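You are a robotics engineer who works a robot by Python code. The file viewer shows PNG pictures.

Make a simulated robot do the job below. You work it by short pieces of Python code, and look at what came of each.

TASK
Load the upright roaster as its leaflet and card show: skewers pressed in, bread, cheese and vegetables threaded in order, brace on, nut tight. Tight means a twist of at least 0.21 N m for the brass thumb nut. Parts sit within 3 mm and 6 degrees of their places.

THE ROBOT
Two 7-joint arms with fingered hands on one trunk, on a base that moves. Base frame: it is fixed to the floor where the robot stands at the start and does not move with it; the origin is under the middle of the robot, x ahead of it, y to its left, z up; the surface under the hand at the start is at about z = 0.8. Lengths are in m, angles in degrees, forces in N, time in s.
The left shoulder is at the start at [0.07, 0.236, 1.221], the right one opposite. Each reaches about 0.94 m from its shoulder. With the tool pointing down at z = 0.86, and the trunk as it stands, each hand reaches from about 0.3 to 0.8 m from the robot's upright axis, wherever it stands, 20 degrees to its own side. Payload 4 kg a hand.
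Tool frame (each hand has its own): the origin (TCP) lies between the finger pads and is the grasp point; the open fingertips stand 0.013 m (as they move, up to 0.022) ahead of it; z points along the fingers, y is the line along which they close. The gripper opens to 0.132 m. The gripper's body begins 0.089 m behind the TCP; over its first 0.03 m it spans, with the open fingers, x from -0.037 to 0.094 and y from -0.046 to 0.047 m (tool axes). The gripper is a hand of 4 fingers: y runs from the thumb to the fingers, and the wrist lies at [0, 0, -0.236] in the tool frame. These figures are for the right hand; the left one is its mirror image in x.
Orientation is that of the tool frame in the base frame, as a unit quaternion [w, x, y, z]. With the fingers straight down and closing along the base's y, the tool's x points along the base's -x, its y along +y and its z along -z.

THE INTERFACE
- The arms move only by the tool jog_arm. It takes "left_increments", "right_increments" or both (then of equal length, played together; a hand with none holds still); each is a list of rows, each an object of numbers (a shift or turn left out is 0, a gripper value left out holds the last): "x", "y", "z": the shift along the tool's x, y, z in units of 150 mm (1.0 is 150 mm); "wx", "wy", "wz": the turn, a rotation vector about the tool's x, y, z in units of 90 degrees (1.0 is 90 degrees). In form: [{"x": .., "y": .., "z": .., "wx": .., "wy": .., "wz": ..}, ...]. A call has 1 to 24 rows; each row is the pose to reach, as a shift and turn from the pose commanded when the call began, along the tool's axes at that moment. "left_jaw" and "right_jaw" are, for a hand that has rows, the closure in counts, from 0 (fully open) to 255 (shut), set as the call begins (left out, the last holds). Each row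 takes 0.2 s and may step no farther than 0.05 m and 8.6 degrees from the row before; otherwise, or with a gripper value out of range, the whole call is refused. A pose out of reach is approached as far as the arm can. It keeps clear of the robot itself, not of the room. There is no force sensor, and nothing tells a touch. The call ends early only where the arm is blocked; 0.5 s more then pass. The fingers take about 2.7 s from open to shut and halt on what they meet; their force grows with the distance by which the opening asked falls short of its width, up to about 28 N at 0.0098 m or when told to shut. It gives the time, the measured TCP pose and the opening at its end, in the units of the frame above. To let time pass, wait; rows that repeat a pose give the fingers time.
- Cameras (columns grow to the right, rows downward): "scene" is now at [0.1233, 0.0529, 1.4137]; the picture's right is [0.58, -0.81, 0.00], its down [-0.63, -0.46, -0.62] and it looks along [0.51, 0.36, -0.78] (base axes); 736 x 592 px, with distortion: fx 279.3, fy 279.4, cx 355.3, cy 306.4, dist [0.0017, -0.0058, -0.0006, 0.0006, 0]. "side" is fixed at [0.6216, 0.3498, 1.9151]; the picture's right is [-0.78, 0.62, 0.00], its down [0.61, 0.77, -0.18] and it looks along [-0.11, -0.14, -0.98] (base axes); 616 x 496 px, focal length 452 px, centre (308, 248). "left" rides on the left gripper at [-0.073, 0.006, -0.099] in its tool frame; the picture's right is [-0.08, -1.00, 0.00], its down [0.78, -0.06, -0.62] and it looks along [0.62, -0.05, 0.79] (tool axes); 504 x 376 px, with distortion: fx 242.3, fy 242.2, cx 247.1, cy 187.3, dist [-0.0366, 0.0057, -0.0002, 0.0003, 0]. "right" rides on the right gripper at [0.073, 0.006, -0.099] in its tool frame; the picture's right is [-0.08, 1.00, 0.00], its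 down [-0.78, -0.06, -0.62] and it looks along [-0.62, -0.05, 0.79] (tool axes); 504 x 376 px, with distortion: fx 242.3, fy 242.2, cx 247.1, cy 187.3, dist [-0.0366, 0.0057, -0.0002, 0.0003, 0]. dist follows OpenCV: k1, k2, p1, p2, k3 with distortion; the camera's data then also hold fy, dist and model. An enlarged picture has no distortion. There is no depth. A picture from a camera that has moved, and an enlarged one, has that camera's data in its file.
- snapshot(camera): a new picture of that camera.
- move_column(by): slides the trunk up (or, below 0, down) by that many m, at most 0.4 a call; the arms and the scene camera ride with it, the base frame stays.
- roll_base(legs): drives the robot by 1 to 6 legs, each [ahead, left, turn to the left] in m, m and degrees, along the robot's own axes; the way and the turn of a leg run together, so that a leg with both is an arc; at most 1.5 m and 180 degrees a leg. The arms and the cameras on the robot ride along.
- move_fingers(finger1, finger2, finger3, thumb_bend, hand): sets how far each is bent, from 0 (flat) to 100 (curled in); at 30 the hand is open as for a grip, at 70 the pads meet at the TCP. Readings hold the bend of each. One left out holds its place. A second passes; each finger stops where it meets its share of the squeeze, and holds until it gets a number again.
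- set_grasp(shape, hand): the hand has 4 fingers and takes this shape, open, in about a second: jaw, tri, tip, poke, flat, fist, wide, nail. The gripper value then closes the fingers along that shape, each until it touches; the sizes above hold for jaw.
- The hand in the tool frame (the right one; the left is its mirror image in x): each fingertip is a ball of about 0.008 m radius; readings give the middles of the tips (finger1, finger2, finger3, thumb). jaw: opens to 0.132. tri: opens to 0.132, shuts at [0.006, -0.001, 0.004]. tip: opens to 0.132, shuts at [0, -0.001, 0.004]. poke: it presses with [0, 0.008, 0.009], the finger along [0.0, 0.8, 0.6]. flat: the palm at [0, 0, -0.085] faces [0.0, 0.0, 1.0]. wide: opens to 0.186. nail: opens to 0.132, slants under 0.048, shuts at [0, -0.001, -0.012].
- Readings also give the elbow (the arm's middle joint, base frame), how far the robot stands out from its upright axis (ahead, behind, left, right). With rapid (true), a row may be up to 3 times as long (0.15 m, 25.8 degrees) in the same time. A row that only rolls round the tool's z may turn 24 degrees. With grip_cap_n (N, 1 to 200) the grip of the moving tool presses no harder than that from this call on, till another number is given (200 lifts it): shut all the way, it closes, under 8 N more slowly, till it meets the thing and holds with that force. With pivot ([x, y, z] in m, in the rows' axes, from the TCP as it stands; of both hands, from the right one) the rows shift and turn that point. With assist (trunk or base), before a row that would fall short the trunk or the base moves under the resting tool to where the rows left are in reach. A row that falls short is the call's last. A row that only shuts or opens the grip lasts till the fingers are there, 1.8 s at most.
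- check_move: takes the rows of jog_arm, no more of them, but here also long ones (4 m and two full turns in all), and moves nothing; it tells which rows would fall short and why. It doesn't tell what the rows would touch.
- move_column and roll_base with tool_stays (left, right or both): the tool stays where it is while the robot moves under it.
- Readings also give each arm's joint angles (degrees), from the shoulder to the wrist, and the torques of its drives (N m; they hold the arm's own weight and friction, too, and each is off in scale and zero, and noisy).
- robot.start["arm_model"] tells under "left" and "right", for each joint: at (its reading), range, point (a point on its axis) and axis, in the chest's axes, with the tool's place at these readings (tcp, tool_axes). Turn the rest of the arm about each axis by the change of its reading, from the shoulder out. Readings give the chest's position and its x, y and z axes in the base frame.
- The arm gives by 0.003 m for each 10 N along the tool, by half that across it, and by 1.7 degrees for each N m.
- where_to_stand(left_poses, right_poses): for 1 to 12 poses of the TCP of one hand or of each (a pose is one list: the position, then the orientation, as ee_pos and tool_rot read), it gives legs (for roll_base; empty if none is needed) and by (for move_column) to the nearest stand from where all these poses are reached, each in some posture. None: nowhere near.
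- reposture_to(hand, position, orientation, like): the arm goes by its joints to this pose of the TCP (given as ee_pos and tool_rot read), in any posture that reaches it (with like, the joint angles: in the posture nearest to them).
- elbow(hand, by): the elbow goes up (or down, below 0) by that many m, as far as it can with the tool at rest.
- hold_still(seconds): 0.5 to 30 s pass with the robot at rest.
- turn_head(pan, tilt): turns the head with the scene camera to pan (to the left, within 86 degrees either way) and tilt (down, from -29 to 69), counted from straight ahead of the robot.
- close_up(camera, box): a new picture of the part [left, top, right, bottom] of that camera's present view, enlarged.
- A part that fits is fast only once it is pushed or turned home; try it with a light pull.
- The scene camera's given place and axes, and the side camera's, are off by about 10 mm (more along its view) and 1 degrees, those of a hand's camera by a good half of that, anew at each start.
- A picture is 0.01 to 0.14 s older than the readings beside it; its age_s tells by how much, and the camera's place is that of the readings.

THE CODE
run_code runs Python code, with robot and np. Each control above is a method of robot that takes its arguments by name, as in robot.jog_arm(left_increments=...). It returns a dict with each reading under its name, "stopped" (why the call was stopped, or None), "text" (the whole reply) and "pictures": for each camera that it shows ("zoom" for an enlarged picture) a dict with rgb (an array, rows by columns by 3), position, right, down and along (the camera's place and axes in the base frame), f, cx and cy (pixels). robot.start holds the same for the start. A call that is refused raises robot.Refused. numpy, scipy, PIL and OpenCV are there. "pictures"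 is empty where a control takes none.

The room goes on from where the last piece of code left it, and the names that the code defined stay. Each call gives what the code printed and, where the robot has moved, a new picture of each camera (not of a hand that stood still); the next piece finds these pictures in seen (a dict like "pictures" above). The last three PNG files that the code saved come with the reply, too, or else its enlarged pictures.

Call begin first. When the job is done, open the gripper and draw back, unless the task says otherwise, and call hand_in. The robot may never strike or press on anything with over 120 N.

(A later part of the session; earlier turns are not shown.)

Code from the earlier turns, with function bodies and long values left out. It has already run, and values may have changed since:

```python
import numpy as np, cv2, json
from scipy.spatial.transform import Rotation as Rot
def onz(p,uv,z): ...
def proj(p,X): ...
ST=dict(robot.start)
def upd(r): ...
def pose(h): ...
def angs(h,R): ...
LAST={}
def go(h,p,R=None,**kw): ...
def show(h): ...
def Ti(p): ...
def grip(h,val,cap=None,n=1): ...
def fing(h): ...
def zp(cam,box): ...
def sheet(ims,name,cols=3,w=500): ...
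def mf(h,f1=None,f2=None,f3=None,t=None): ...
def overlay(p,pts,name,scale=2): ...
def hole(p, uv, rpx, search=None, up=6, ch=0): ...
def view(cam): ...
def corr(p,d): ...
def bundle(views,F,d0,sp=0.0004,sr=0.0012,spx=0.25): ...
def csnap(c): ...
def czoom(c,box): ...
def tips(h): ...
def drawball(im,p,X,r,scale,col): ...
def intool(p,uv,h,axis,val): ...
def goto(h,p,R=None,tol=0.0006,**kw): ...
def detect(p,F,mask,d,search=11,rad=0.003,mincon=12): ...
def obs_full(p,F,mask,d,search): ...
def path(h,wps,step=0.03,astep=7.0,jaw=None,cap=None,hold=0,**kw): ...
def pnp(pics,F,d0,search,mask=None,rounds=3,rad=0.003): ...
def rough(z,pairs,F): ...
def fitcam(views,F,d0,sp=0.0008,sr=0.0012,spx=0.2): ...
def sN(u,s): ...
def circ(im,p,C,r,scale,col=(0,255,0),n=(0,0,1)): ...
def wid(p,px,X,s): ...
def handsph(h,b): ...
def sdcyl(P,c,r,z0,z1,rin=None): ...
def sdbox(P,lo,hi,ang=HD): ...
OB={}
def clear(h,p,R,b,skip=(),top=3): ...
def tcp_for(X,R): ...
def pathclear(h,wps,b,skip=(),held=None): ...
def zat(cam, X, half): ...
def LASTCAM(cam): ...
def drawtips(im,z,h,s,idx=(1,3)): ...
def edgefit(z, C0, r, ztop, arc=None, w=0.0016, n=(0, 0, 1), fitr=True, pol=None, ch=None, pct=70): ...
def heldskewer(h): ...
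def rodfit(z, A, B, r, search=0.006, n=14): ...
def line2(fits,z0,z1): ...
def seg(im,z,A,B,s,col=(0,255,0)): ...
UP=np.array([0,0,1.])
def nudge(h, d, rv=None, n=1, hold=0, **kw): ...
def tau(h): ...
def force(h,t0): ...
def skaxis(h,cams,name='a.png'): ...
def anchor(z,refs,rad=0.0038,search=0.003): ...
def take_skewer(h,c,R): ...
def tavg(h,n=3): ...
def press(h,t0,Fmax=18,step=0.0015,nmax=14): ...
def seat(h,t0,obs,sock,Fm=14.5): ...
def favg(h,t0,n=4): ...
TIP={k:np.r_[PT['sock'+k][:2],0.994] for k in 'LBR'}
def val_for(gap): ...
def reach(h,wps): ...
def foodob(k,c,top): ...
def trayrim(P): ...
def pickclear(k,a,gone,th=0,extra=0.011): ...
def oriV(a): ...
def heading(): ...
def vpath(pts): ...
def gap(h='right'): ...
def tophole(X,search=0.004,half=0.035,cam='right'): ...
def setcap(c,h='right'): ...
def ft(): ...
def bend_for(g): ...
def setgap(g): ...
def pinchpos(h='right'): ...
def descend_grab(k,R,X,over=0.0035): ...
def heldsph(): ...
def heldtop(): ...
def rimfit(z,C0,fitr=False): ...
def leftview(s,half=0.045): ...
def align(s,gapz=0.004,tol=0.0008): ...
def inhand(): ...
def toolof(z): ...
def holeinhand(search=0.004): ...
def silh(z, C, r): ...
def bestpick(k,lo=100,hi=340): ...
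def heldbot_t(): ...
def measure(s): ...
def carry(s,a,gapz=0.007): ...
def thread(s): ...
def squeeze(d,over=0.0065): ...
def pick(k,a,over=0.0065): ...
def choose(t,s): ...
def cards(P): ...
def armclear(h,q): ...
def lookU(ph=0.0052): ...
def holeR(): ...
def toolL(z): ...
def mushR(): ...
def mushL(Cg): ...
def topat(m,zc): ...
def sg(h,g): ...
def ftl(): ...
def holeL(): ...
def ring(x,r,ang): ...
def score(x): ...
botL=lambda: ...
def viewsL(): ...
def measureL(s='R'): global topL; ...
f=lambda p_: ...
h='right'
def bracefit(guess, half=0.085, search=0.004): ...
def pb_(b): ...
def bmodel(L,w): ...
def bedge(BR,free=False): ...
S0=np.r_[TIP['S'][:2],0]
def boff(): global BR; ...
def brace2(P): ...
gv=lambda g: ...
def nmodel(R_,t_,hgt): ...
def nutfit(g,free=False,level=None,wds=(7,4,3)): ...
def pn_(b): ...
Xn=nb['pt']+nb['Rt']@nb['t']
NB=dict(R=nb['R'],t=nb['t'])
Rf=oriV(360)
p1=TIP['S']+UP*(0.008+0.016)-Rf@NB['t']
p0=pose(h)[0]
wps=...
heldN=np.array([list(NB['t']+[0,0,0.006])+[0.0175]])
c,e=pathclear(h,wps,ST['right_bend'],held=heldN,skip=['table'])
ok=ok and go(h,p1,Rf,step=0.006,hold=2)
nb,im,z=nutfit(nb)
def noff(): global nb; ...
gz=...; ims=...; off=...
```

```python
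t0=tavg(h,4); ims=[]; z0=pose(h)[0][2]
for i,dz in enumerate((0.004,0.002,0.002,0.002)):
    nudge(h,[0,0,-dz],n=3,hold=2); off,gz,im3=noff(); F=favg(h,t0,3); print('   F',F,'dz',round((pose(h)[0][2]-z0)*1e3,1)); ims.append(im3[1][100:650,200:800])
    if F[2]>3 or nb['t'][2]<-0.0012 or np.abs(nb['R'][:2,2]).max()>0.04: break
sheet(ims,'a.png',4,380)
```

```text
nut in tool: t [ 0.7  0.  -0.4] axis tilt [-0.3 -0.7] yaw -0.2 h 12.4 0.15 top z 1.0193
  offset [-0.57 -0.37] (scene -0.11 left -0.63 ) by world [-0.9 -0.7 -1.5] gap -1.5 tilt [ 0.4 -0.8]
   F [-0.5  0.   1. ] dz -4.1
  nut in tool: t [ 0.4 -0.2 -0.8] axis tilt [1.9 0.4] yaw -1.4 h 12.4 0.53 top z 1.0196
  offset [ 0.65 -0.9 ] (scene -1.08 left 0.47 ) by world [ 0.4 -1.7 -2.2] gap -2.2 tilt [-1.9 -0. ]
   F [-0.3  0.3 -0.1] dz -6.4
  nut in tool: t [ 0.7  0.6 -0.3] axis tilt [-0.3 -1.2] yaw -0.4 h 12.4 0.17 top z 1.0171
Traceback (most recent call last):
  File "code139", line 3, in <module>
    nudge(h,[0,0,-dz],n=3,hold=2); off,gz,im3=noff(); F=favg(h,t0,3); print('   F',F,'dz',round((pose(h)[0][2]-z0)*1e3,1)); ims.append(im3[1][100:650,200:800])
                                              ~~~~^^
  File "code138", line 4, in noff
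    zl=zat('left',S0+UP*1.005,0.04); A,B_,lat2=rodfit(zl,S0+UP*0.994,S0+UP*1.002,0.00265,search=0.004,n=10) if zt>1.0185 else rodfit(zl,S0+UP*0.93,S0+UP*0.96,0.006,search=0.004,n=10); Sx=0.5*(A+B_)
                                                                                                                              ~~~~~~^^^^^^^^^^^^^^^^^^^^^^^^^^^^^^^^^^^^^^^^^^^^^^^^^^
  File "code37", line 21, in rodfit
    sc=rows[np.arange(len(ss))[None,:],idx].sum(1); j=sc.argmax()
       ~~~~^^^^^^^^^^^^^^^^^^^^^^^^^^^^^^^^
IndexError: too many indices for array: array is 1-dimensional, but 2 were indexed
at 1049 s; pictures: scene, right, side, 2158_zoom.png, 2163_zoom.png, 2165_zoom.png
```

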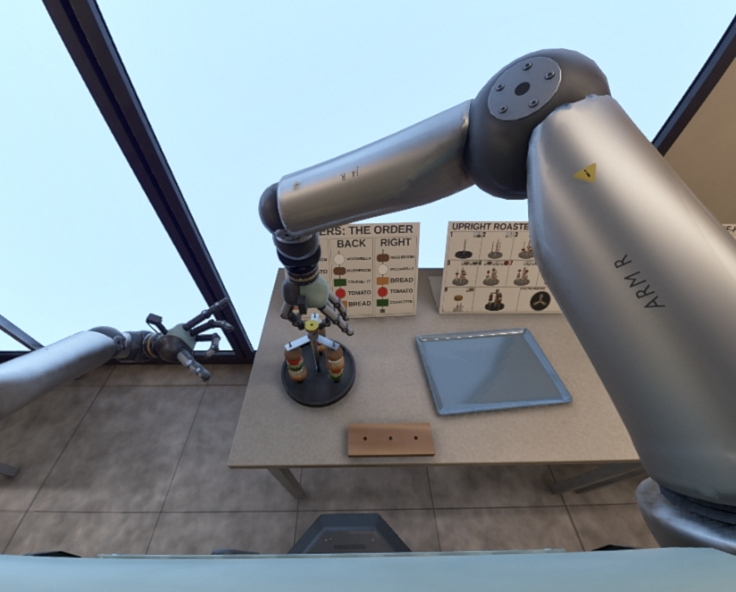

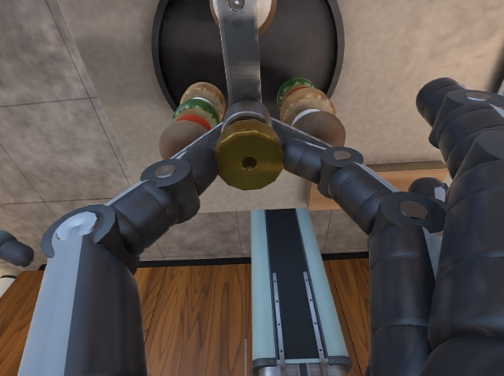

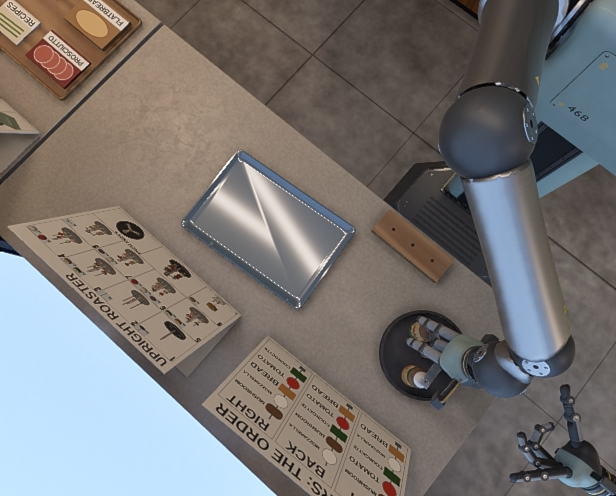

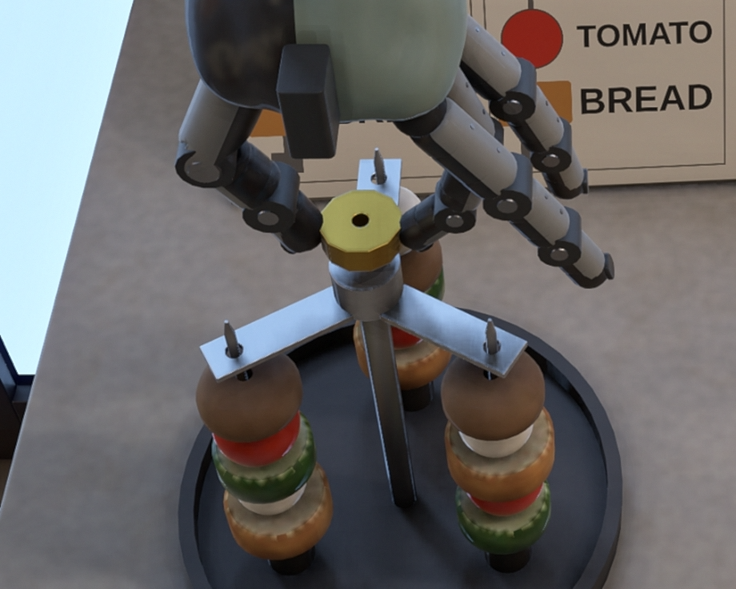

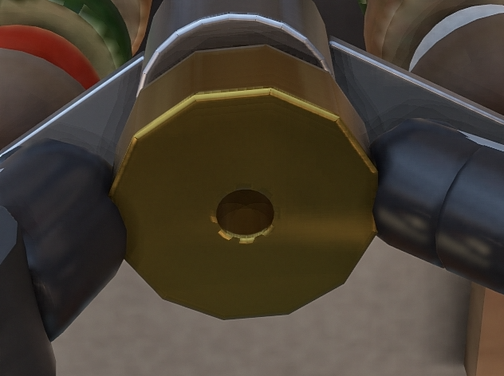

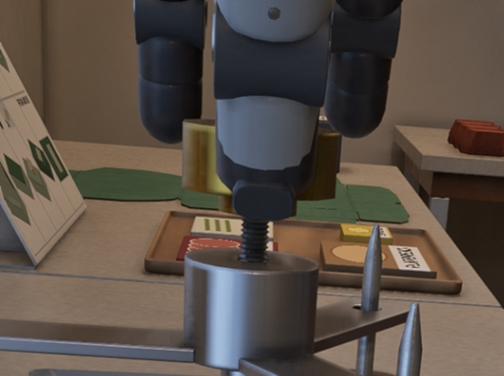

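```python
def nutz():
    # height of the nut's top from the fixed left camera, with the hub's top as reference
    zl=zat('left',S0+UP*1.0,0.04); return zl
def noff():
    global nb
    nb,im,z=nutfit(nb); pn_(nb); Nt=nb['pt']+nb['Rt']@nb['t']; ax=-(nb['Rt']@nb['R'])[:,2]; zt=0.5*(Nt[2]+(pose(h)[0]+pose(h)[1]@nb['t'])[2]); Nt=np.r_[Nt[:2],zt]
    zl=zat('left',S0+UP*0.98,0.055); A,B_,lat2=rodfit(zl,S0+UP*0.952,S0+UP*0.966,0.006,search=0.004,n=10); Sx=0.5*(A+B_)
    A2,B2,_=rodfit(zl,Nt-UP*0.011,Nt-UP*0.002,0.0157,search=0.004,n=8); Hx=0.5*(A2+B2); o2=(Hx-ax*0.0095-Sx)@lat2
    il=overlay(zl,{},None,2); seg(il,zl,A,B_,2); seg(il,zl,A2,B2,2)
    zs=zat('scene',S0+UP*0.97,0.04); A,B_,lat1=rodfit(zs,S0+UP*0.87,S0+UP*0.955,0.006,search=0.005); dep=(Nt-zs['position'])@zs['along']
    hh=hole(zs,proj(zs,Nt),0.0034*zs['f']/dep,0.005*zs['f']/dep); Ps=B_*[1,1,0]+UP*zt; o1=(onz(zs,hh['uv'],zt)-ax*0.016-Ps)@lat1
    isc=overlay(zs,{'n':onz(zs,hh['uv'],zt)},None,2); seg(isc,zs,A,B_,2); seg(isc,zs,B_,Ps,2,(255,0,255))
    off=np.linalg.solve(np.array([lat1[:2],lat2[:2]]),[o1,o2]); gz=zt-0.016-TIP['S'][2]
    print('  offset',np.round(off*1e3,2),'(scene',round(o1*1e3,2),'left',round(o2*1e3,2),') by world',np.round((Nt-ax*0.016-TIP['S'])*1e3,1),'gap',round(gz*1e3,1),'tilt',np.round(np.degrees(ax[:2]),1)); return off,gz,[im,il,isc[300:900,400:1100]]
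off,gz,im3=noff(); print(favg(h,t0,3)); ims=[nutz()['rgb']]
for i in range(3):
    side=pose(h)[1]@np.array([0,nb['t'][1]-0.0000,0])
    nudge(h,side*0.8-UP*0.002,n=3,hold=2); off,gz,im3=noff(); F=favg(h,t0,3); print('   F',F,'dz',round((pose(h)[0][2]-z0)*1e3,1)); ims.append(nutz()['rgb'])
    if F[2]>3 or nb['t'][2]<-0.0012 or np.abs(nb['R'][:2,2]).max()>0.045: break
sheet(ims,'a.png',2,700)
```

```text
nut in tool: t [ 0.8  0.5 -0.2] axis tilt [-0.5 -1. ] yaw -0.6 h 12.4 0.14 top z 1.0171
  offset [-0.51 -0.51] (scene -0.27 left -0.6 ) by world [-1.4 -0.9 -5. ] gap -5.0 tilt [ 0.7 -0.8]
[-0.3 -0.1 -0.6]
  nut in tool: t [ 0.8  0.5 -0.2] axis tilt [-0.4 -1.1] yaw -0.7 h 12.4 0.17 top z 1.014
  offset [-0.32 -0.41] (scene -0.25 left -0.39 ) by world [ 0.2 -0.7 -7.1] gap -7.1 tilt [ 0.5 -1.1]
   F [-0.2 -0.1 -0.5] dz -9.5
  nut in tool: t [ 0.8 -0.  -0.2] axis tilt [-0.1  0.1] yaw -0.6 h 12.4 0.22 top z 1.0119
  offset [-0.02 -0.08] (scene -0.06 left -0.03 ) by world [-0.5 -0.7 -8.7] gap -8.7 tilt [0.  0.1]
   F [-1.  -0.2  0.7] dz -10.8
  nut in tool: t [ 0.6 -0.1 -0.5] axis tilt [0. 0.] yaw -0.5 h 12.4 0.23 top z 1.0119
  offset [ 0.01 -0.01] (scene -0.01 left 0.0 ) by world [-0.5 -0.6 -8.7] gap -8.7 tilt [-0.1 -0.1]
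   F [-2.4  1.8  2.7] dz -11.1
at 1057 s; pictures: scene, right, side, a.png
```

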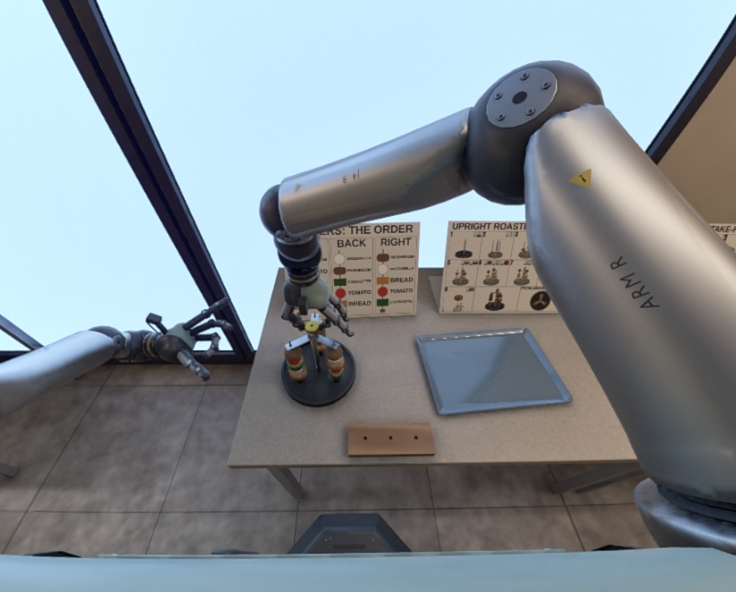

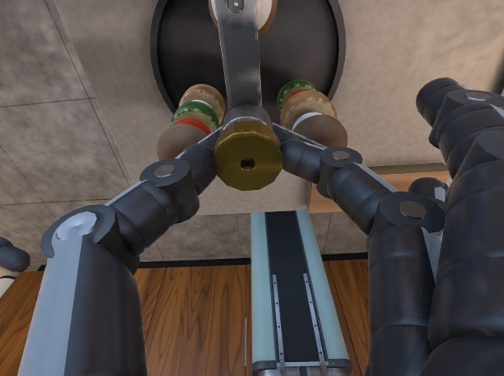

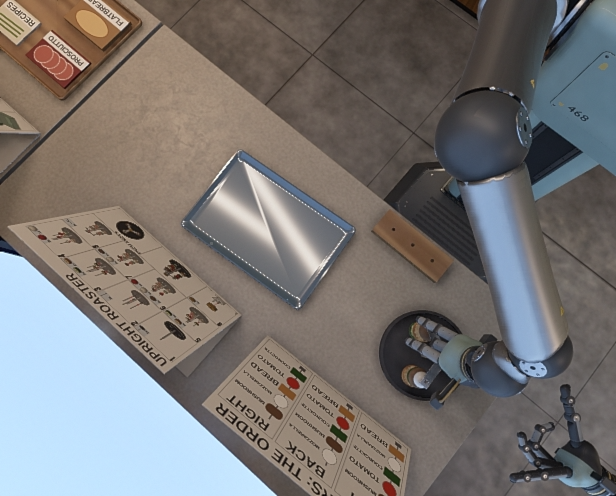

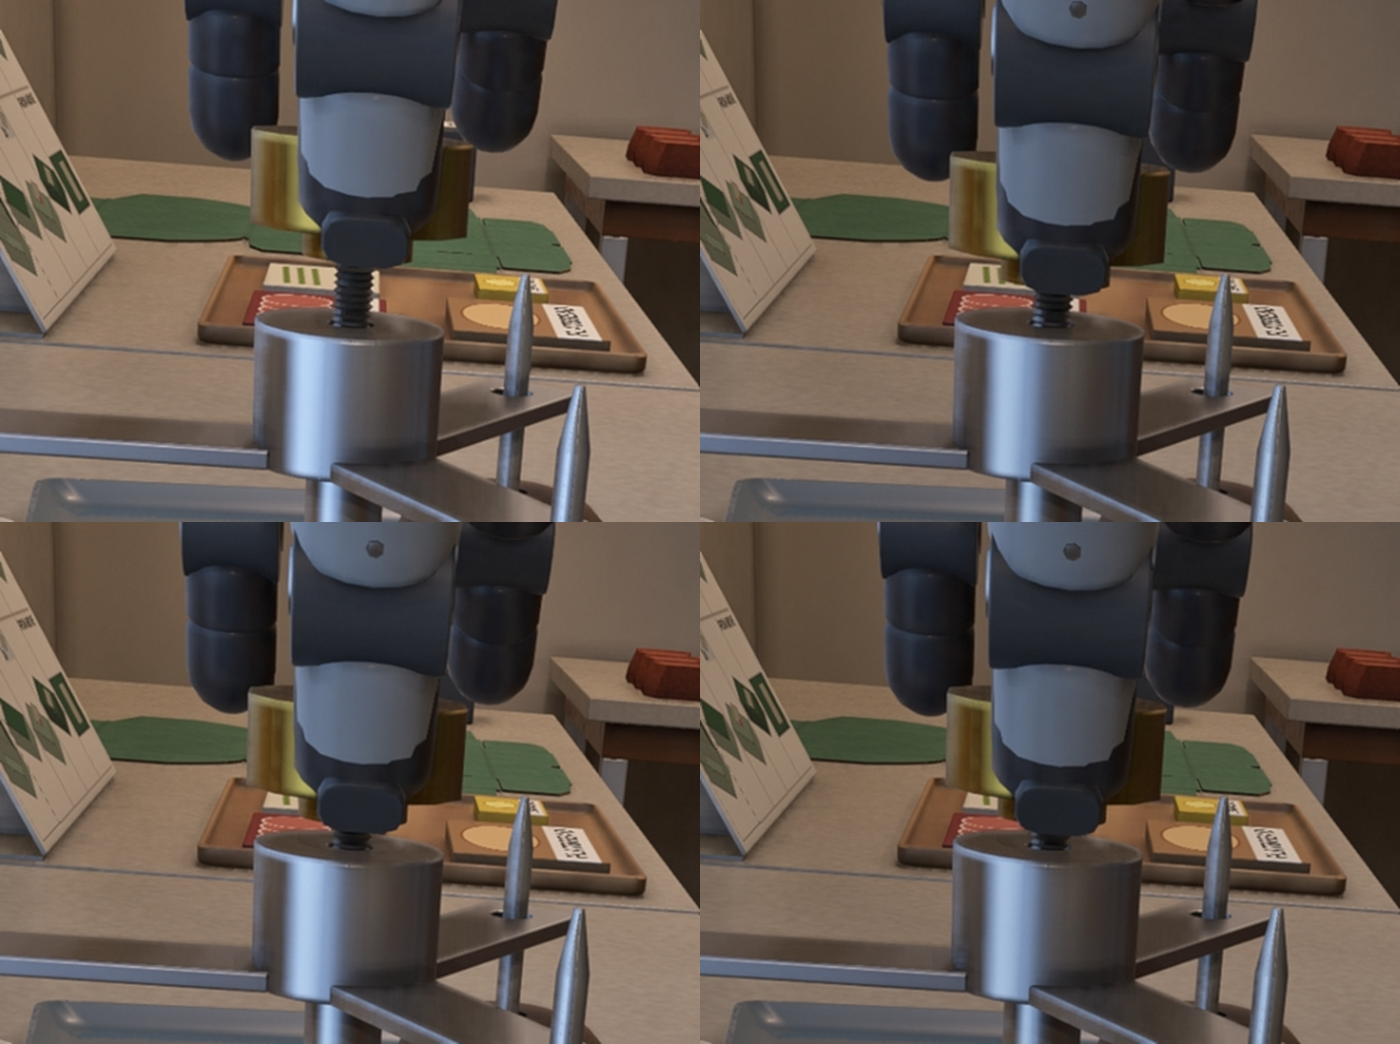

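```python
def roll(deg,step=10.0,hold=1,dz=0.0):
    n=max(1,int(np.ceil(abs(deg)/step))); rows=[dict(wz=deg*(i+1)/n/90.0,z=dz*(i+1)/n/0.15) for i in range(n)]; rows+=[rows[-1]]*hold
    r=upd(robot.jog_arm(right_increments=rows)); LAST['r']=r
    bad=[l for l in r['text'].split('\n') if 'short' in l or 'out of reach' in l or 'blocked' in l]
    if bad or r.get('stopped'): print('!!',bad,r.get('stopped'))
def stat(tag=''):
    global nb
    nb,im,z=nutfit(nb); tq=tavg(h,3); print(tag,'j7',ST['right_joint angles'][6],'tau7',round(tq[6],3),'F',np.round(force(h,t0),1),'gap',ST['right_finger_gap'],end=''); pn_(nb); return im
ims=[]; stat('start')
for i in range(4):
    roll(60); im=stat(i); ims.append(nutz()['rgb'])
    if abs(np.degrees(np.arctan2(nb['R'][1,0],nb['R'][0,0])))>8 or np.abs(nb['t'][:2]).max()>0.003: break
sheet(ims+[im],'a.png',3,520)
```

```text
start j7 -89.4 tau7 0.227 F [-2.4  1.7  2.8] gap 0.0261  nut in tool: t [ 0.6 -0.2 -0.5] axis tilt [-0.2  0.2] yaw -0.8 h 12.4 0.21 top z 1.0119
0 j7 -37.6 tau7 0.213 F [-1.4  4.   3.3] gap 0.0261  nut in tool: t [ 0.3 -0.1 -0.5] axis tilt [2.1 1.2] yaw -3.5 h 12.4 0.56 top z 1.0129
1 j7 20.2 tau7 0.28 F [-0.8 -0.7  0.8] gap 0.0254  nut in tool: t [-3.1 -0.2  0.1] axis tilt [-0.1  0.4] yaw 15.0 h 12.4 0.38 top z 1.01
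at 1063 s; pictures: scene, right, side, a.png
```

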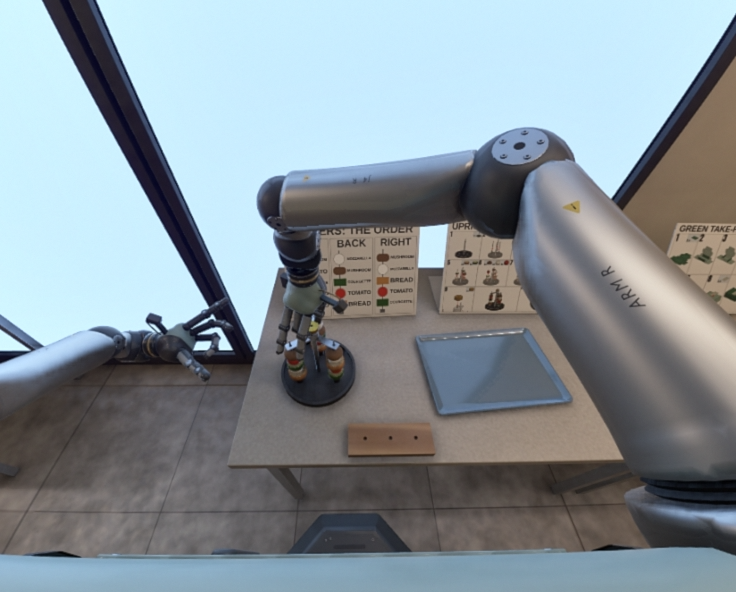

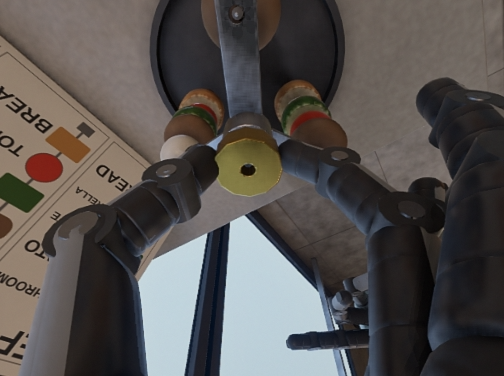

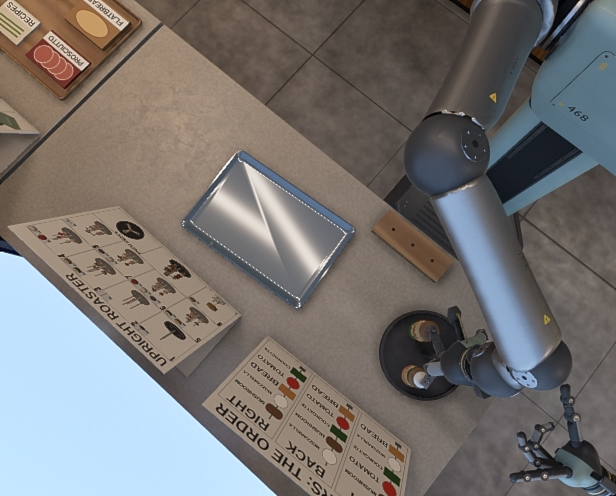

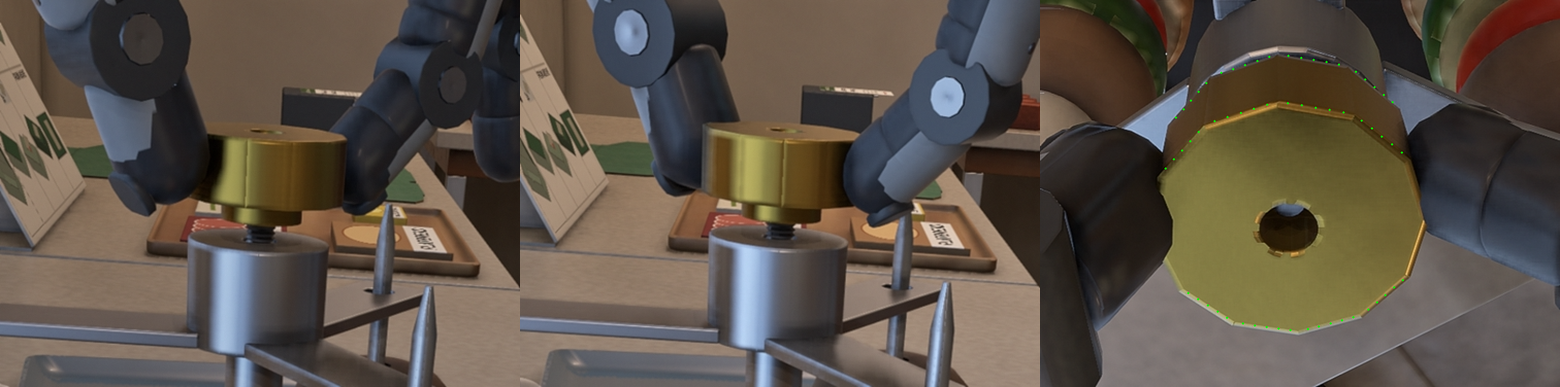

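```python
grip(h,gv(0.044),cap=10); upd(robot.hold_still(seconds=0.5)); fing(h)
def nutpos(lv=3000):
    global nb
    nb,im,z=nutfit(nb,False,lv); return im
im=nutpos(); pn_(nb); tgt=np.array([0,0,-0.0005])
nudge(h,pose(h)[1]@(nb['t']-tgt),n=2,hold=2); nb['t']=tgt.copy(); im=nutpos(); pn_(nb); ims=[im]
for i in range(3):
    roll(-58,step=20,hold=2); nb['R']=Rot.from_euler('z',58,degrees=True).as_matrix()@nb['R']; im=nutpos(); ims.append(im); print(ST['right_joint angles'],np.round((pose(h)[0]-S0)*1e3,1),angs(h,pose(h)[1]),round(tavg(h,2)[6],3)); pn_(nb)
sheet(ims+[nutz()['rgb']],'a.png',3,520)
```

```text
tip gap 0.0434 [3.0, 57.0, 1.0, 57.0] [[0.0231, 0.0988, -0.0085], [0.0001, 0.0298, 0.0057], [-0.0233, 0.103, -0.012], [-0.0005, -0.0315, 0.004]]
  nut in tool: t [-2.8  0.2 -0.6] axis tilt [-0.1 -0. ] yaw 15.3 h 12.4 0.65 top z 1.011
  nut in tool: t [ 0.4 -0.5 -2.8] axis tilt [-0.2  0. ] yaw 15.2 h 12.4 0.34 top z 1.0124
[111.1, -9.2, -121.7, 76.8, -59.6, 27.7, -31.0] [  -1.4   -0.  1010.3] (np.float64(-50.31), np.float64(-0.15), np.float64(-0.06)) 0.195
  nut in tool: t [ 1.3  0.9 -2.7] axis tilt [0.1 0. ] yaw 74.0 h 12.4 0.33 top z 1.0125
[113.1, -10.5, -125.2, 77.4, -55.4, 30.2, -86.3] [   0.2   -0.  1010.3] (np.float64(7.22), np.float64(-0.11), np.float64(-0.01)) 0.335
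  nut in tool: t [-0.3  1.7 -2.1] axis tilt [0.2 0. ] yaw 131.4 h 12.4 0.18 top z 1.0118
[115.0, -11.2, -127.4, 78.4, -52.1, 31.7, -142.3] [  -0.2    0.5 1010.4] (np.float64(65.66), np.float64(0.0), np.float64(0.0)) 0.25
  nut in tool: t [-2.   1.3 -1.9] axis tilt [ 0. -0.] yaw -169.9 h 12.4 0.29 top z 1.0112
at 1071 s; pictures: scene, right, side, a.png
```

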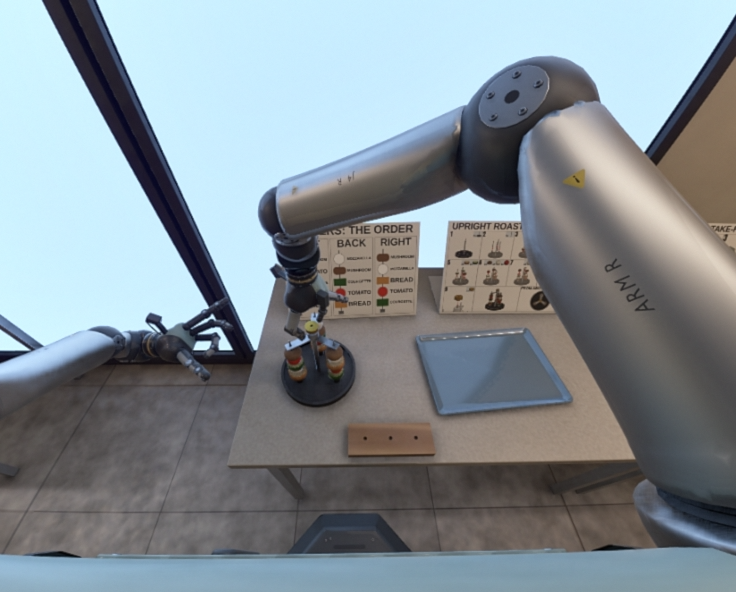

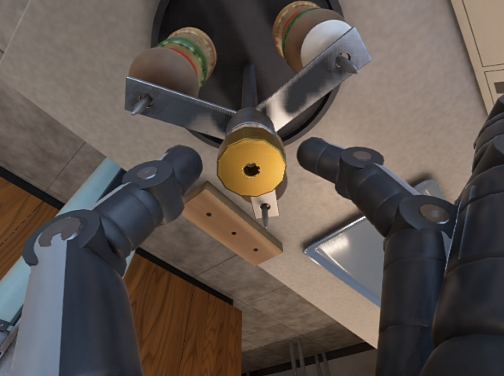

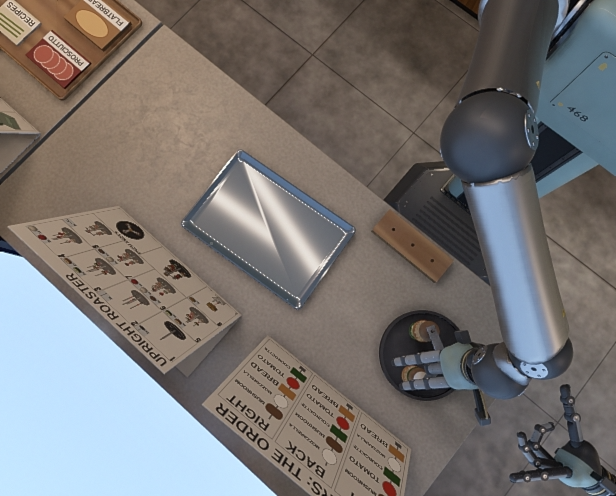

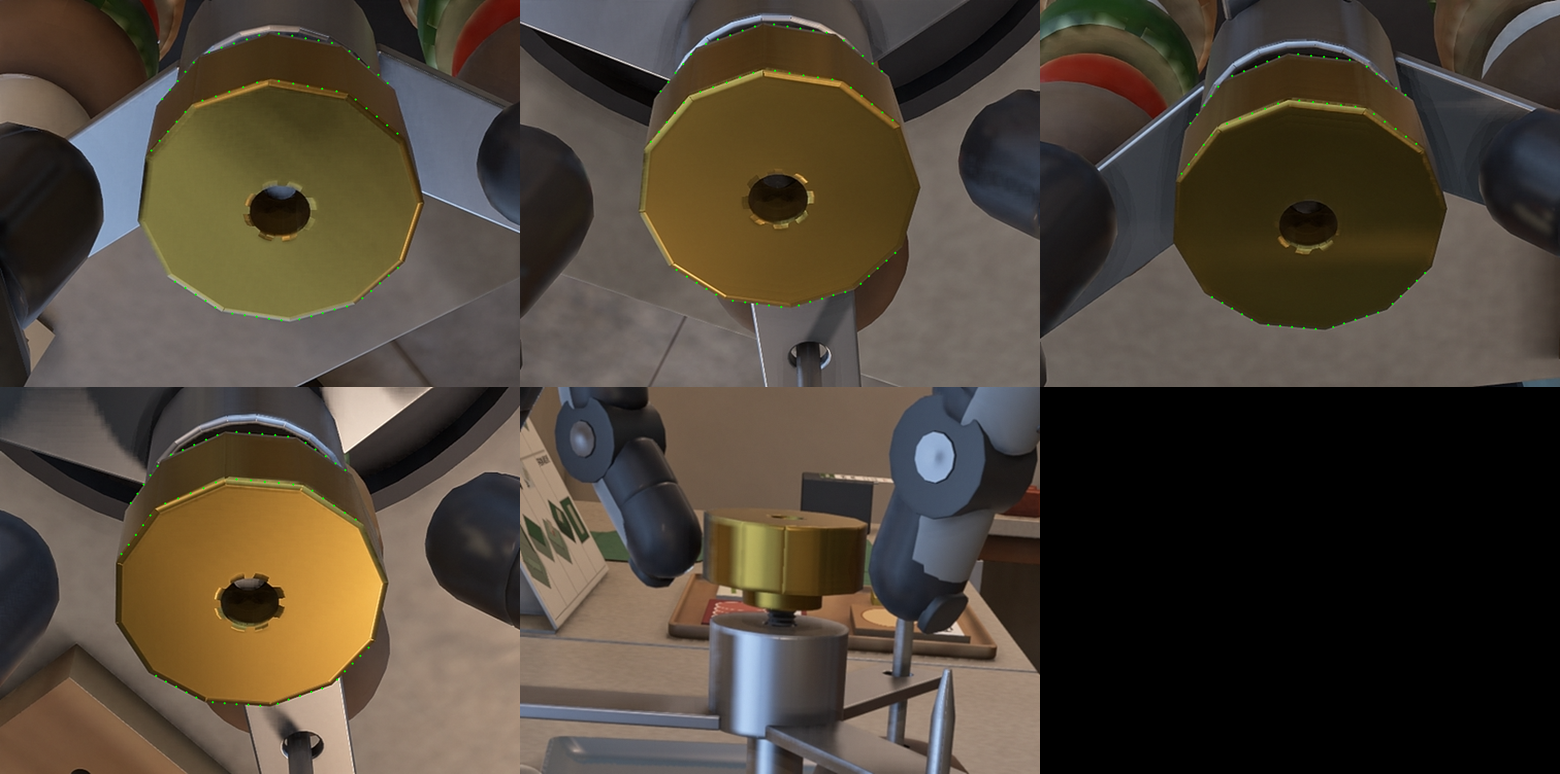

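```python
tgt=np.array([0,0,-0.001])
def yawof(b): return np.degrees(np.arctan2(b['R'][1,0],b['R'][0,0]))
def wrap30(b):
    y=yawof(b); b['R']=b['R']@Rot.from_euler('z',-30*round(y/30),degrees=True).as_matrix(); return yawof(b)
def centre(tol=0.0006,flats=True):
    im=nutpos(); y=wrap30(nb)
    if flats and abs(y)>3:
        if ST['right_joint angles'][6]+y<-160: y+=30
        roll(y,hold=1); nb['R']=np.eye(3); im=nutpos(); wrap30(nb)
    for it in range(4):
        dt=nb['t']-tgt
        if np.hypot(*dt[:2])<tol and abs(dt[2])<0.0012: break
        nudge(h,pose(h)[1]@dt*0.85,n=2,hold=2); nb['t']=nb['t']-dt*0.85; im=nutpos(); wrap30(nb)
    print('centred:',end=''); pn_(nb); return im
TURN=[120.0]
def sweep(seg_=45,jmax=140,cap=8,slipmax=9):
    global t0
    t0=tavg(h,2); grip(h,gv(0.034),cap=cap); grip(h,gv(0.02),cap=cap); upd(robot.hold_still(seconds=0.5)); im=nutpos(); y0=yawof(nb)
    while ST['right_joint angles'][6]+seg_<jmax+10:
        roll(seg_,hold=1); im=nutpos(); y=yawof(nb); dy=(y-y0+15)%30-15; y0=y; TURN[0]+=seg_+dy
        print('  j7',ST['right_joint angles'][6],'tau7',tau(h)[6],'F',np.round(force(h,t0),1),'gap',ST['right_finger_gap'],'slip',round(dy,1),'t',np.round(nb['t']*1e3,1),'res',nb['res'])
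        if abs(dy)>slipmax or np.abs(nb['t'][:2]).max()>0.004: return False,im
        dt=nb['t']-tgt
        if np.hypot(*dt[:2])>0.0007:
            nudge(h,pose(h)[1]@np.r_[dt[:2]*0.9,0],n=2,hold=1); im=nutpos(); y=yawof(nb); TURN[0]+=(y-y0+15)%30-15; y0=y
    return True,im
def release(): grip(h,gv(0.044),cap=10); upd(robot.hold_still(seconds=0.5))
centre(); ims=[nutz()['rgb']]; ok,im=sweep(); print(ok,TURN); release(); ims+=[nutz()['rgb'],im]; sheet(ims,'a.png',3,520)
```

```text
centred:  nut in tool: t [-0.3  0.2 -1.2] axis tilt [0.2 0. ] yaw -0.4 h 12.4 0.3 top z 1.0119
  j7 -95.6 tau7 0.21 F [ 0.2 -0.7 -1.1] gap 0.0259 slip 0.2 t [-0.4  0.1 -1.5] res 0.16
  j7 -53.9 tau7 0.28 F [-1.6 -2.2 -0.5] gap 0.026 slip -0.2 t [-0.5  0.5 -1.3] res 0.31
  j7 -9.4 tau7 0.27 F [ 2.6  1.1 -2.1] gap 0.0259 slip 0.1 t [-0.9 -0.1 -0.4] res 0.66
  j7 36.1 tau7 0.32 F [ 1.3  2.7 -1.2] gap 0.0255 slip -0.6 t [-1.6  0.2  0.4] res 0.7
  j7 80.3 tau7 0.2 F [-0.3 -0.8 -3.8] gap 0.0253 slip 0.7 t [-0.4 -0.3 -0.6] res 0.33
  j7 125.6 tau7 0.2 F [-0.6 -1.5 -4.8] gap 0.0249 slip -0.5 t [-0.6 -0.9  0.5] res 0.55
True [np.float64(390.3808540333223)]
at 1092 s; pictures: scene, right, side, a.png
```

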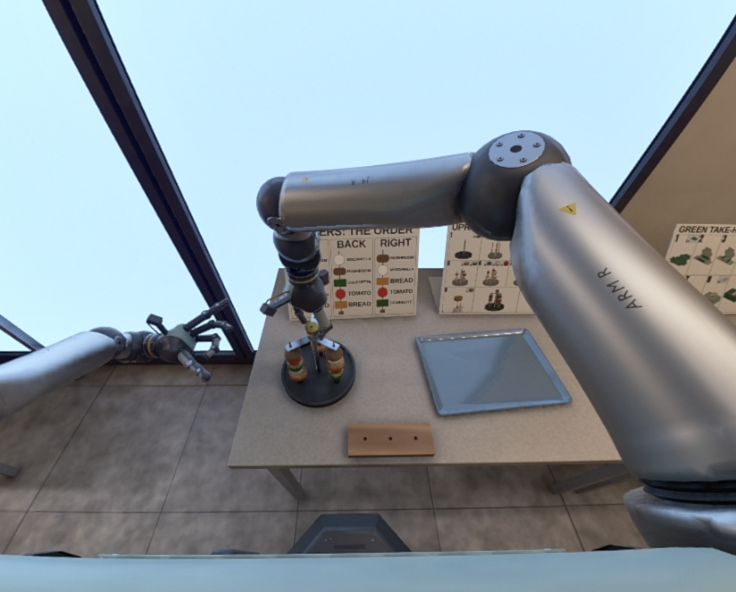

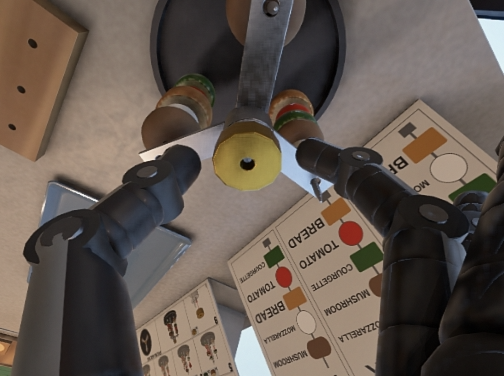

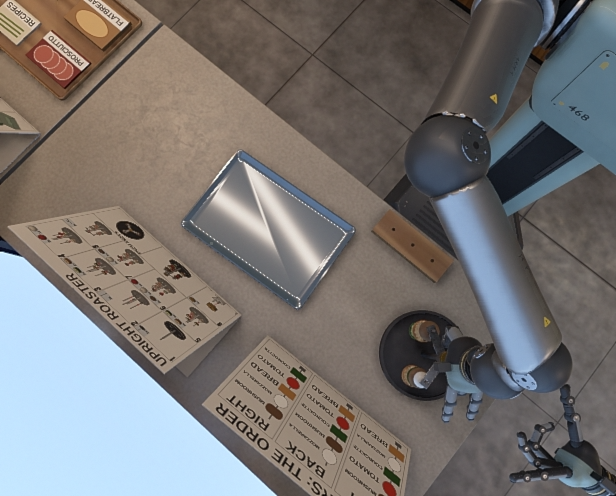

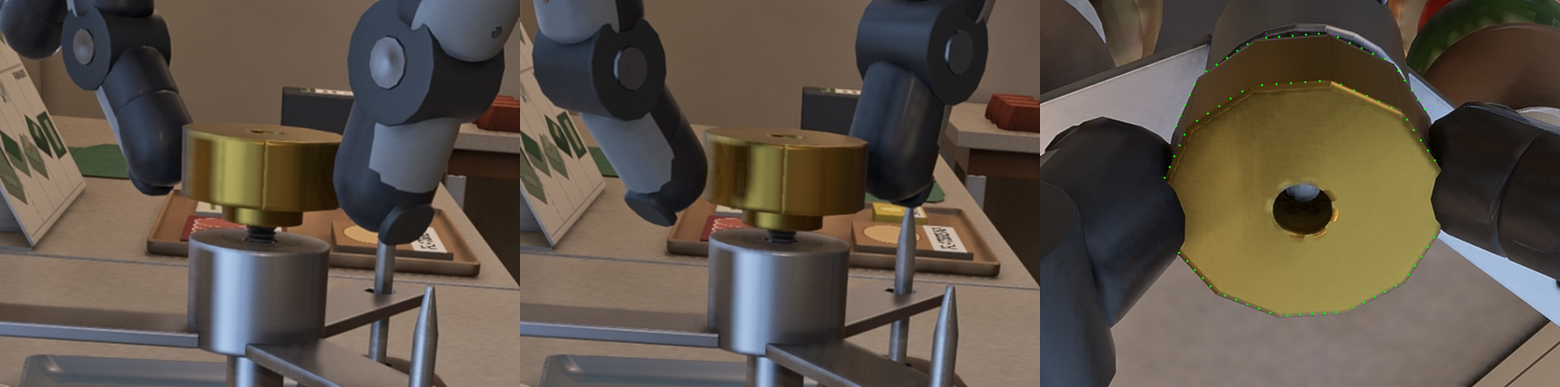

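```python
def back(j7=-140):
    d=j7-ST['right_joint angles'][6]; d=30*round(d/30)
    for part in (0.5,0.5):
        roll(d*part,step=20,hold=2); nb['R']=Rot.from_euler('z',-d*part,degrees=True).as_matrix()@nb['R']; nutpos(); wrap30(nb)
        dt=nb['t']-tgt
        if np.hypot(*dt[:2])>0.0015: nudge(h,pose(h)[1]@dt,n=2,hold=1); nb['t']=tgt.copy()
def sweep(seg_=45,jmax=140,cap=8,slipmax=9):
    global t0
    t0=tavg(h,2); grip(h,gv(0.034),cap=cap); grip(h,gv(0.02),cap=cap); upd(robot.hold_still(seconds=0.5)); im=nutpos(); y0=yawof(nb)
    while ST['right_joint angles'][6]+seg_<jmax+10:
        roll(seg_,step=8,hold=1,dz=0.0013*seg_/360); im=nutpos(); y=yawof(nb); dy=(y-y0+15)%30-15; y0=y; TURN[0]+=seg_+dy
        print('  j7',ST['right_joint angles'][6],'tau7',tau(h)[6],'F',np.round(force(h,t0),1),'gap',ST['right_finger_gap'],'slip',round(dy,1),'t',np.round(nb['t']*1e3,1),'res',nb['res'])
        if abs(dy)>slipmax or np.abs(nb['t'][:2]).max()>0.004: return False,im
        dt=nb['t']-tgt
        if np.hypot(*dt[:2])>0.0007:
            nudge(h,pose(h)[1]@np.r_[dt[:2]*0.9,0],n=2,hold=1); im=nutpos(); y=yawof(nb); TURN[0]+=(y-y0+15)%30-15; y0=y
    return True,im
ims=[]
for cyc in range(2):
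    back(); centre(); ok,im=sweep(); print(ok,TURN); release(); ims+=[nutz()['rgb']]
    if not ok: break
sheet(ims+[im],'a.png',3,520)
```

```text
centred:  nut in tool: t [0.4 0.1 0.1] axis tilt [0.2 0.3] yaw -0.6 h 12.4 1.01 top z 1.0097
  j7 -94.5 tau7 0.2 F [-1.6  1.2 -1.7] gap 0.0263 slip -0.5 t [ 0.5 -0.2 -1. ] res 0.18
  j7 -54.0 tau7 0.18 F [-2.7 -0.3 -1. ] gap 0.0265 slip -0.3 t [ 0.1  0.4 -0.9] res 0.33
  j7 -9.0 tau7 0.18 F [ 2.7  2.3 -1.4] gap 0.0264 slip 0.0 t [-0.3 -0.1 -0.2] res 0.65
  j7 36.3 tau7 0.17 F [ 2.4  2.3 -2.5] gap 0.0266 slip -0.1 t [-0.1 -0.  -1.3] res 0.54
  j7 81.1 tau7 0.35 F [ 3.9  3.3 -3.8] gap 0.0266 slip 0.3 t [-0.3  0.9 -1.2] res 0.46
  j7 125.9 tau7 0.28 F [ 1.7 -1.   0.1] gap 0.0266 slip 0.0 t [-0.2  0.2 -0.9] res 0.63
True [np.float64(659.9945678712487)]
centred:  nut in tool: t [ 0.2 -0.1 -1.3] axis tilt [ 0.1 -0.1] yaw -0.4 h 12.4 0.52 top z 1.0107
  j7 -94.8 tau7 0.21 F [ 0.4 -0.4  0.8] gap 0.0264 slip 0.3 t [ 0.1  0.  -2. ] res 0.3
  j7 -53.1 tau7 0.22 F [-0.3 -0.4 -0.9] gap 0.0264 slip 0.1 t [-0.1  0.2 -1.6] res 0.36
  j7 -9.4 tau7 0.21 F [-0.3  2.6 -2.1] gap 0.0261 slip -0.2 t [-0.9  0.3 -0.4] res 0.7
  j7 36.5 tau7 0.24 F [ 1.8  1.5 -3.5] gap 0.026 slip 0.7 t [-1.1  0.6  0.4] res 0.78
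  j7 80.8 tau7 0.28 F [ 2.3 -2.7 -1.3] gap 0.026 slip -0.1 t [-0.2 -0.4 -1.5] res 0.45
  j7 126.9 tau7 0.19 F [ 0.9 -2.   0.7] gap 0.026 slip 0.2 t [-0.5 -0.4 -0.8] res 0.52
True [np.float64(930.8301578973677)]
at 1134 s; pictures: scene, right, side, a.png
```

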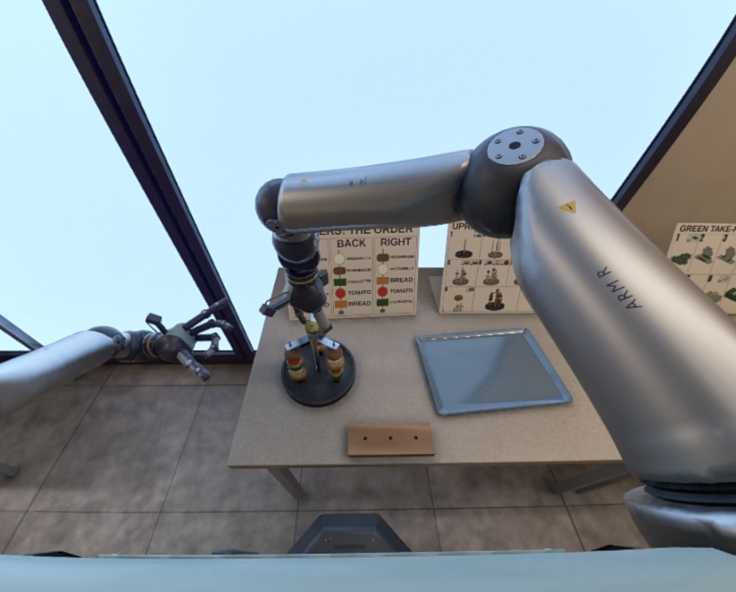

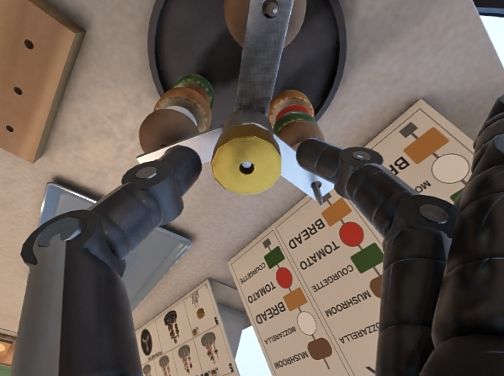

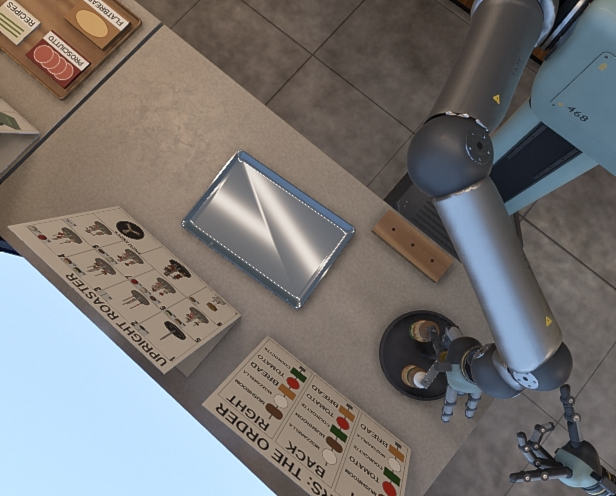

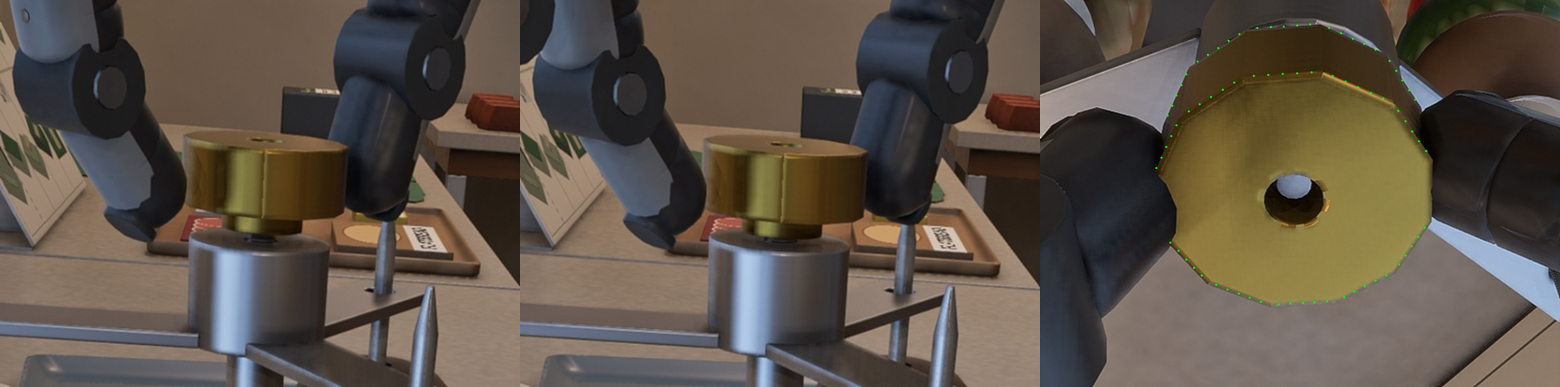

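```python
ims=[]
for cyc in range(2):
    back(); centre(); ok,im=sweep(seg_=22,slipmax=3); print(ok,TURN); ims+=[nutz()['rgb']]
    if not ok: break
    release()
sheet(ims+[im],'a.png',3,520)
```

```text
centred:  nut in tool: t [ 0.3 -0.3 -0.4] axis tilt [ 0.1 -0.2] yaw 0.2 h 12.4 0.36 top z 1.0097
  j7 -115.2 tau7 0.23 F [ 1.9  0.  -1.5] gap 0.0265 slip -0.3 t [ 0.5 -0.1 -1. ] res 0.27
  j7 -96.0 tau7 0.18 F [-1.1 -2.1 -0. ] gap 0.0265 slip 0.4 t [ 0.2  0.1 -1. ] res 0.28
  j7 -76.4 tau7 0.27 F [ 2.2 -2.  -1.1] gap 0.0265 slip 0.1 t [ 0.6  0.1 -1.1] res 0.3
  j7 -55.2 tau7 0.29 F [ 1.3 -0.9 -2.4] gap 0.0265 slip -0.1 t [ 0.5 -0.3 -0.7] res 0.44
  j7 -34.1 tau7 0.33 F [-0.1 -1.1 -1.6] gap 0.0264 slip 0.4 t [ 0.4 -0.1 -0.7] res 0.48
  j7 -12.0 tau7 0.26 F [-0.9  2.2 -0.9] gap 0.0264 slip -0.3 t [-0.8  0.   0.7] res 0.69
  j7 9.3 tau7 0.33 F [ 1.9  2.  -2.9] gap 0.0266 slip -0.2 t [-0.4 -0.6  0.3] res 0.61
  j7 31.8 tau7 0.31 F [ 0.5  0.  -2.4] gap 0.0266 slip -0.6 t [-0.  -0.7 -0.3] res 0.34
  j7 53.4 tau7 0.27 F [ 0.6  2.2 -1.8] gap 0.0266 slip -0.1 t [-0.4 -0.6 -0.3] res 0.41
  j7 75.8 tau7 0.23 F [-0.3  0.2 -1. ] gap 0.0266 slip 0.1 t [ 0.3 -0.5 -0.9] res 0.49
  j7 97.6 tau7 0.19 F [ 0.2 -0.4 -0.1] gap 0.027 slip 0.4 t [-0.3 -0.6 -0.3] res 0.91
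  j7 118.6 tau7 0.28 F [ 2.  -0.7  0.8] gap 0.027 slip -0.3 t [-0.2 -0.8 -0.4] res 0.54
  j7 140.5 tau7 0.25 F [2.5 0.8 1. ] gap 0.0269 slip 0.2 t [-0.2 -0.  -1.2] res 0.56
True [np.float64(1217.4464111443413)]
centred:  nut in tool: t [ 0.2  0.5 -1.2] axis tilt [ 0.2 -0. ] yaw 0.5 h 12.4 0.49 top z 1.009
  j7 -98.4 tau7 0.23 F [-0.7 -0.5 -1.4] gap 0.0264 slip 0.4 t [-0.3 -0.2 -1.8] res 0.25
  j7 -79.5 tau7 0.31 F [-0.8 -0.9 -1. ] gap 0.0265 slip -0.4 t [-0.3  0.  -1.8] res 0.32
  j7 -60.0 tau7 0.27 F [-0.5 -1.1 -3.3] gap 0.0264 slip 0.2 t [-0.4  0.2 -1.5] res 0.4
  j7 -40.1 tau7 0.23 F [-0.1 -0.8 -3.7] gap 0.0264 slip 1.1 t [-0.5  0.4 -1.3] res 0.85
  j7 -18.8 tau7 0.21 F [-0.7 -0.3 -2.4] gap 0.0264 slip -1.1 t [-0.7  0.5 -1.2] res 0.5
  j7 3.0 tau7 0.32 F [-1.1 -1.6 -1.3] gap 0.0265 slip -0.8 t [-0.9  0.2  0.1] res 0.68
  j7 26.0 tau7 0.21 F [-0.1 -3.9 -1.6] gap 0.0264 slip -0.1 t [-0.6 -0.2  0.4] res 0.68
  j7 47.4 tau7 0.25 F [-0.  -3.  -0.8] gap 0.0262 slip 0.2 t [-0.2 -1.  -0.9] res 0.6
  j7 69.7 tau7 0.14 F [ 0.3  1.3 -2.8] gap 0.0262 slip 0.4 t [-0.3 -0.6 -1.5] res 0.48
  j7 91.1 tau7 0.27 F [-0.2  0.3 -2.3] gap 0.0266 slip -1.4 t [-0.6 -0.7 -0.5] res 0.51
  j7 113.8 tau7 0.22 F [ 2.7  0.6 -1. ] gap 0.0267 slip 1.0 t [-0.5 -0.4 -1.3] res 0.85
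  j7 135.3 tau7 0.3 F [ 3.7 -0.6 -1.4] gap 0.0267 slip -0.6 t [-0.6  0.2 -1.5] res 0.54
True [np.float64(1481.1362773913002)]
at 1187 s; pictures: scene, right, side, a.png
```

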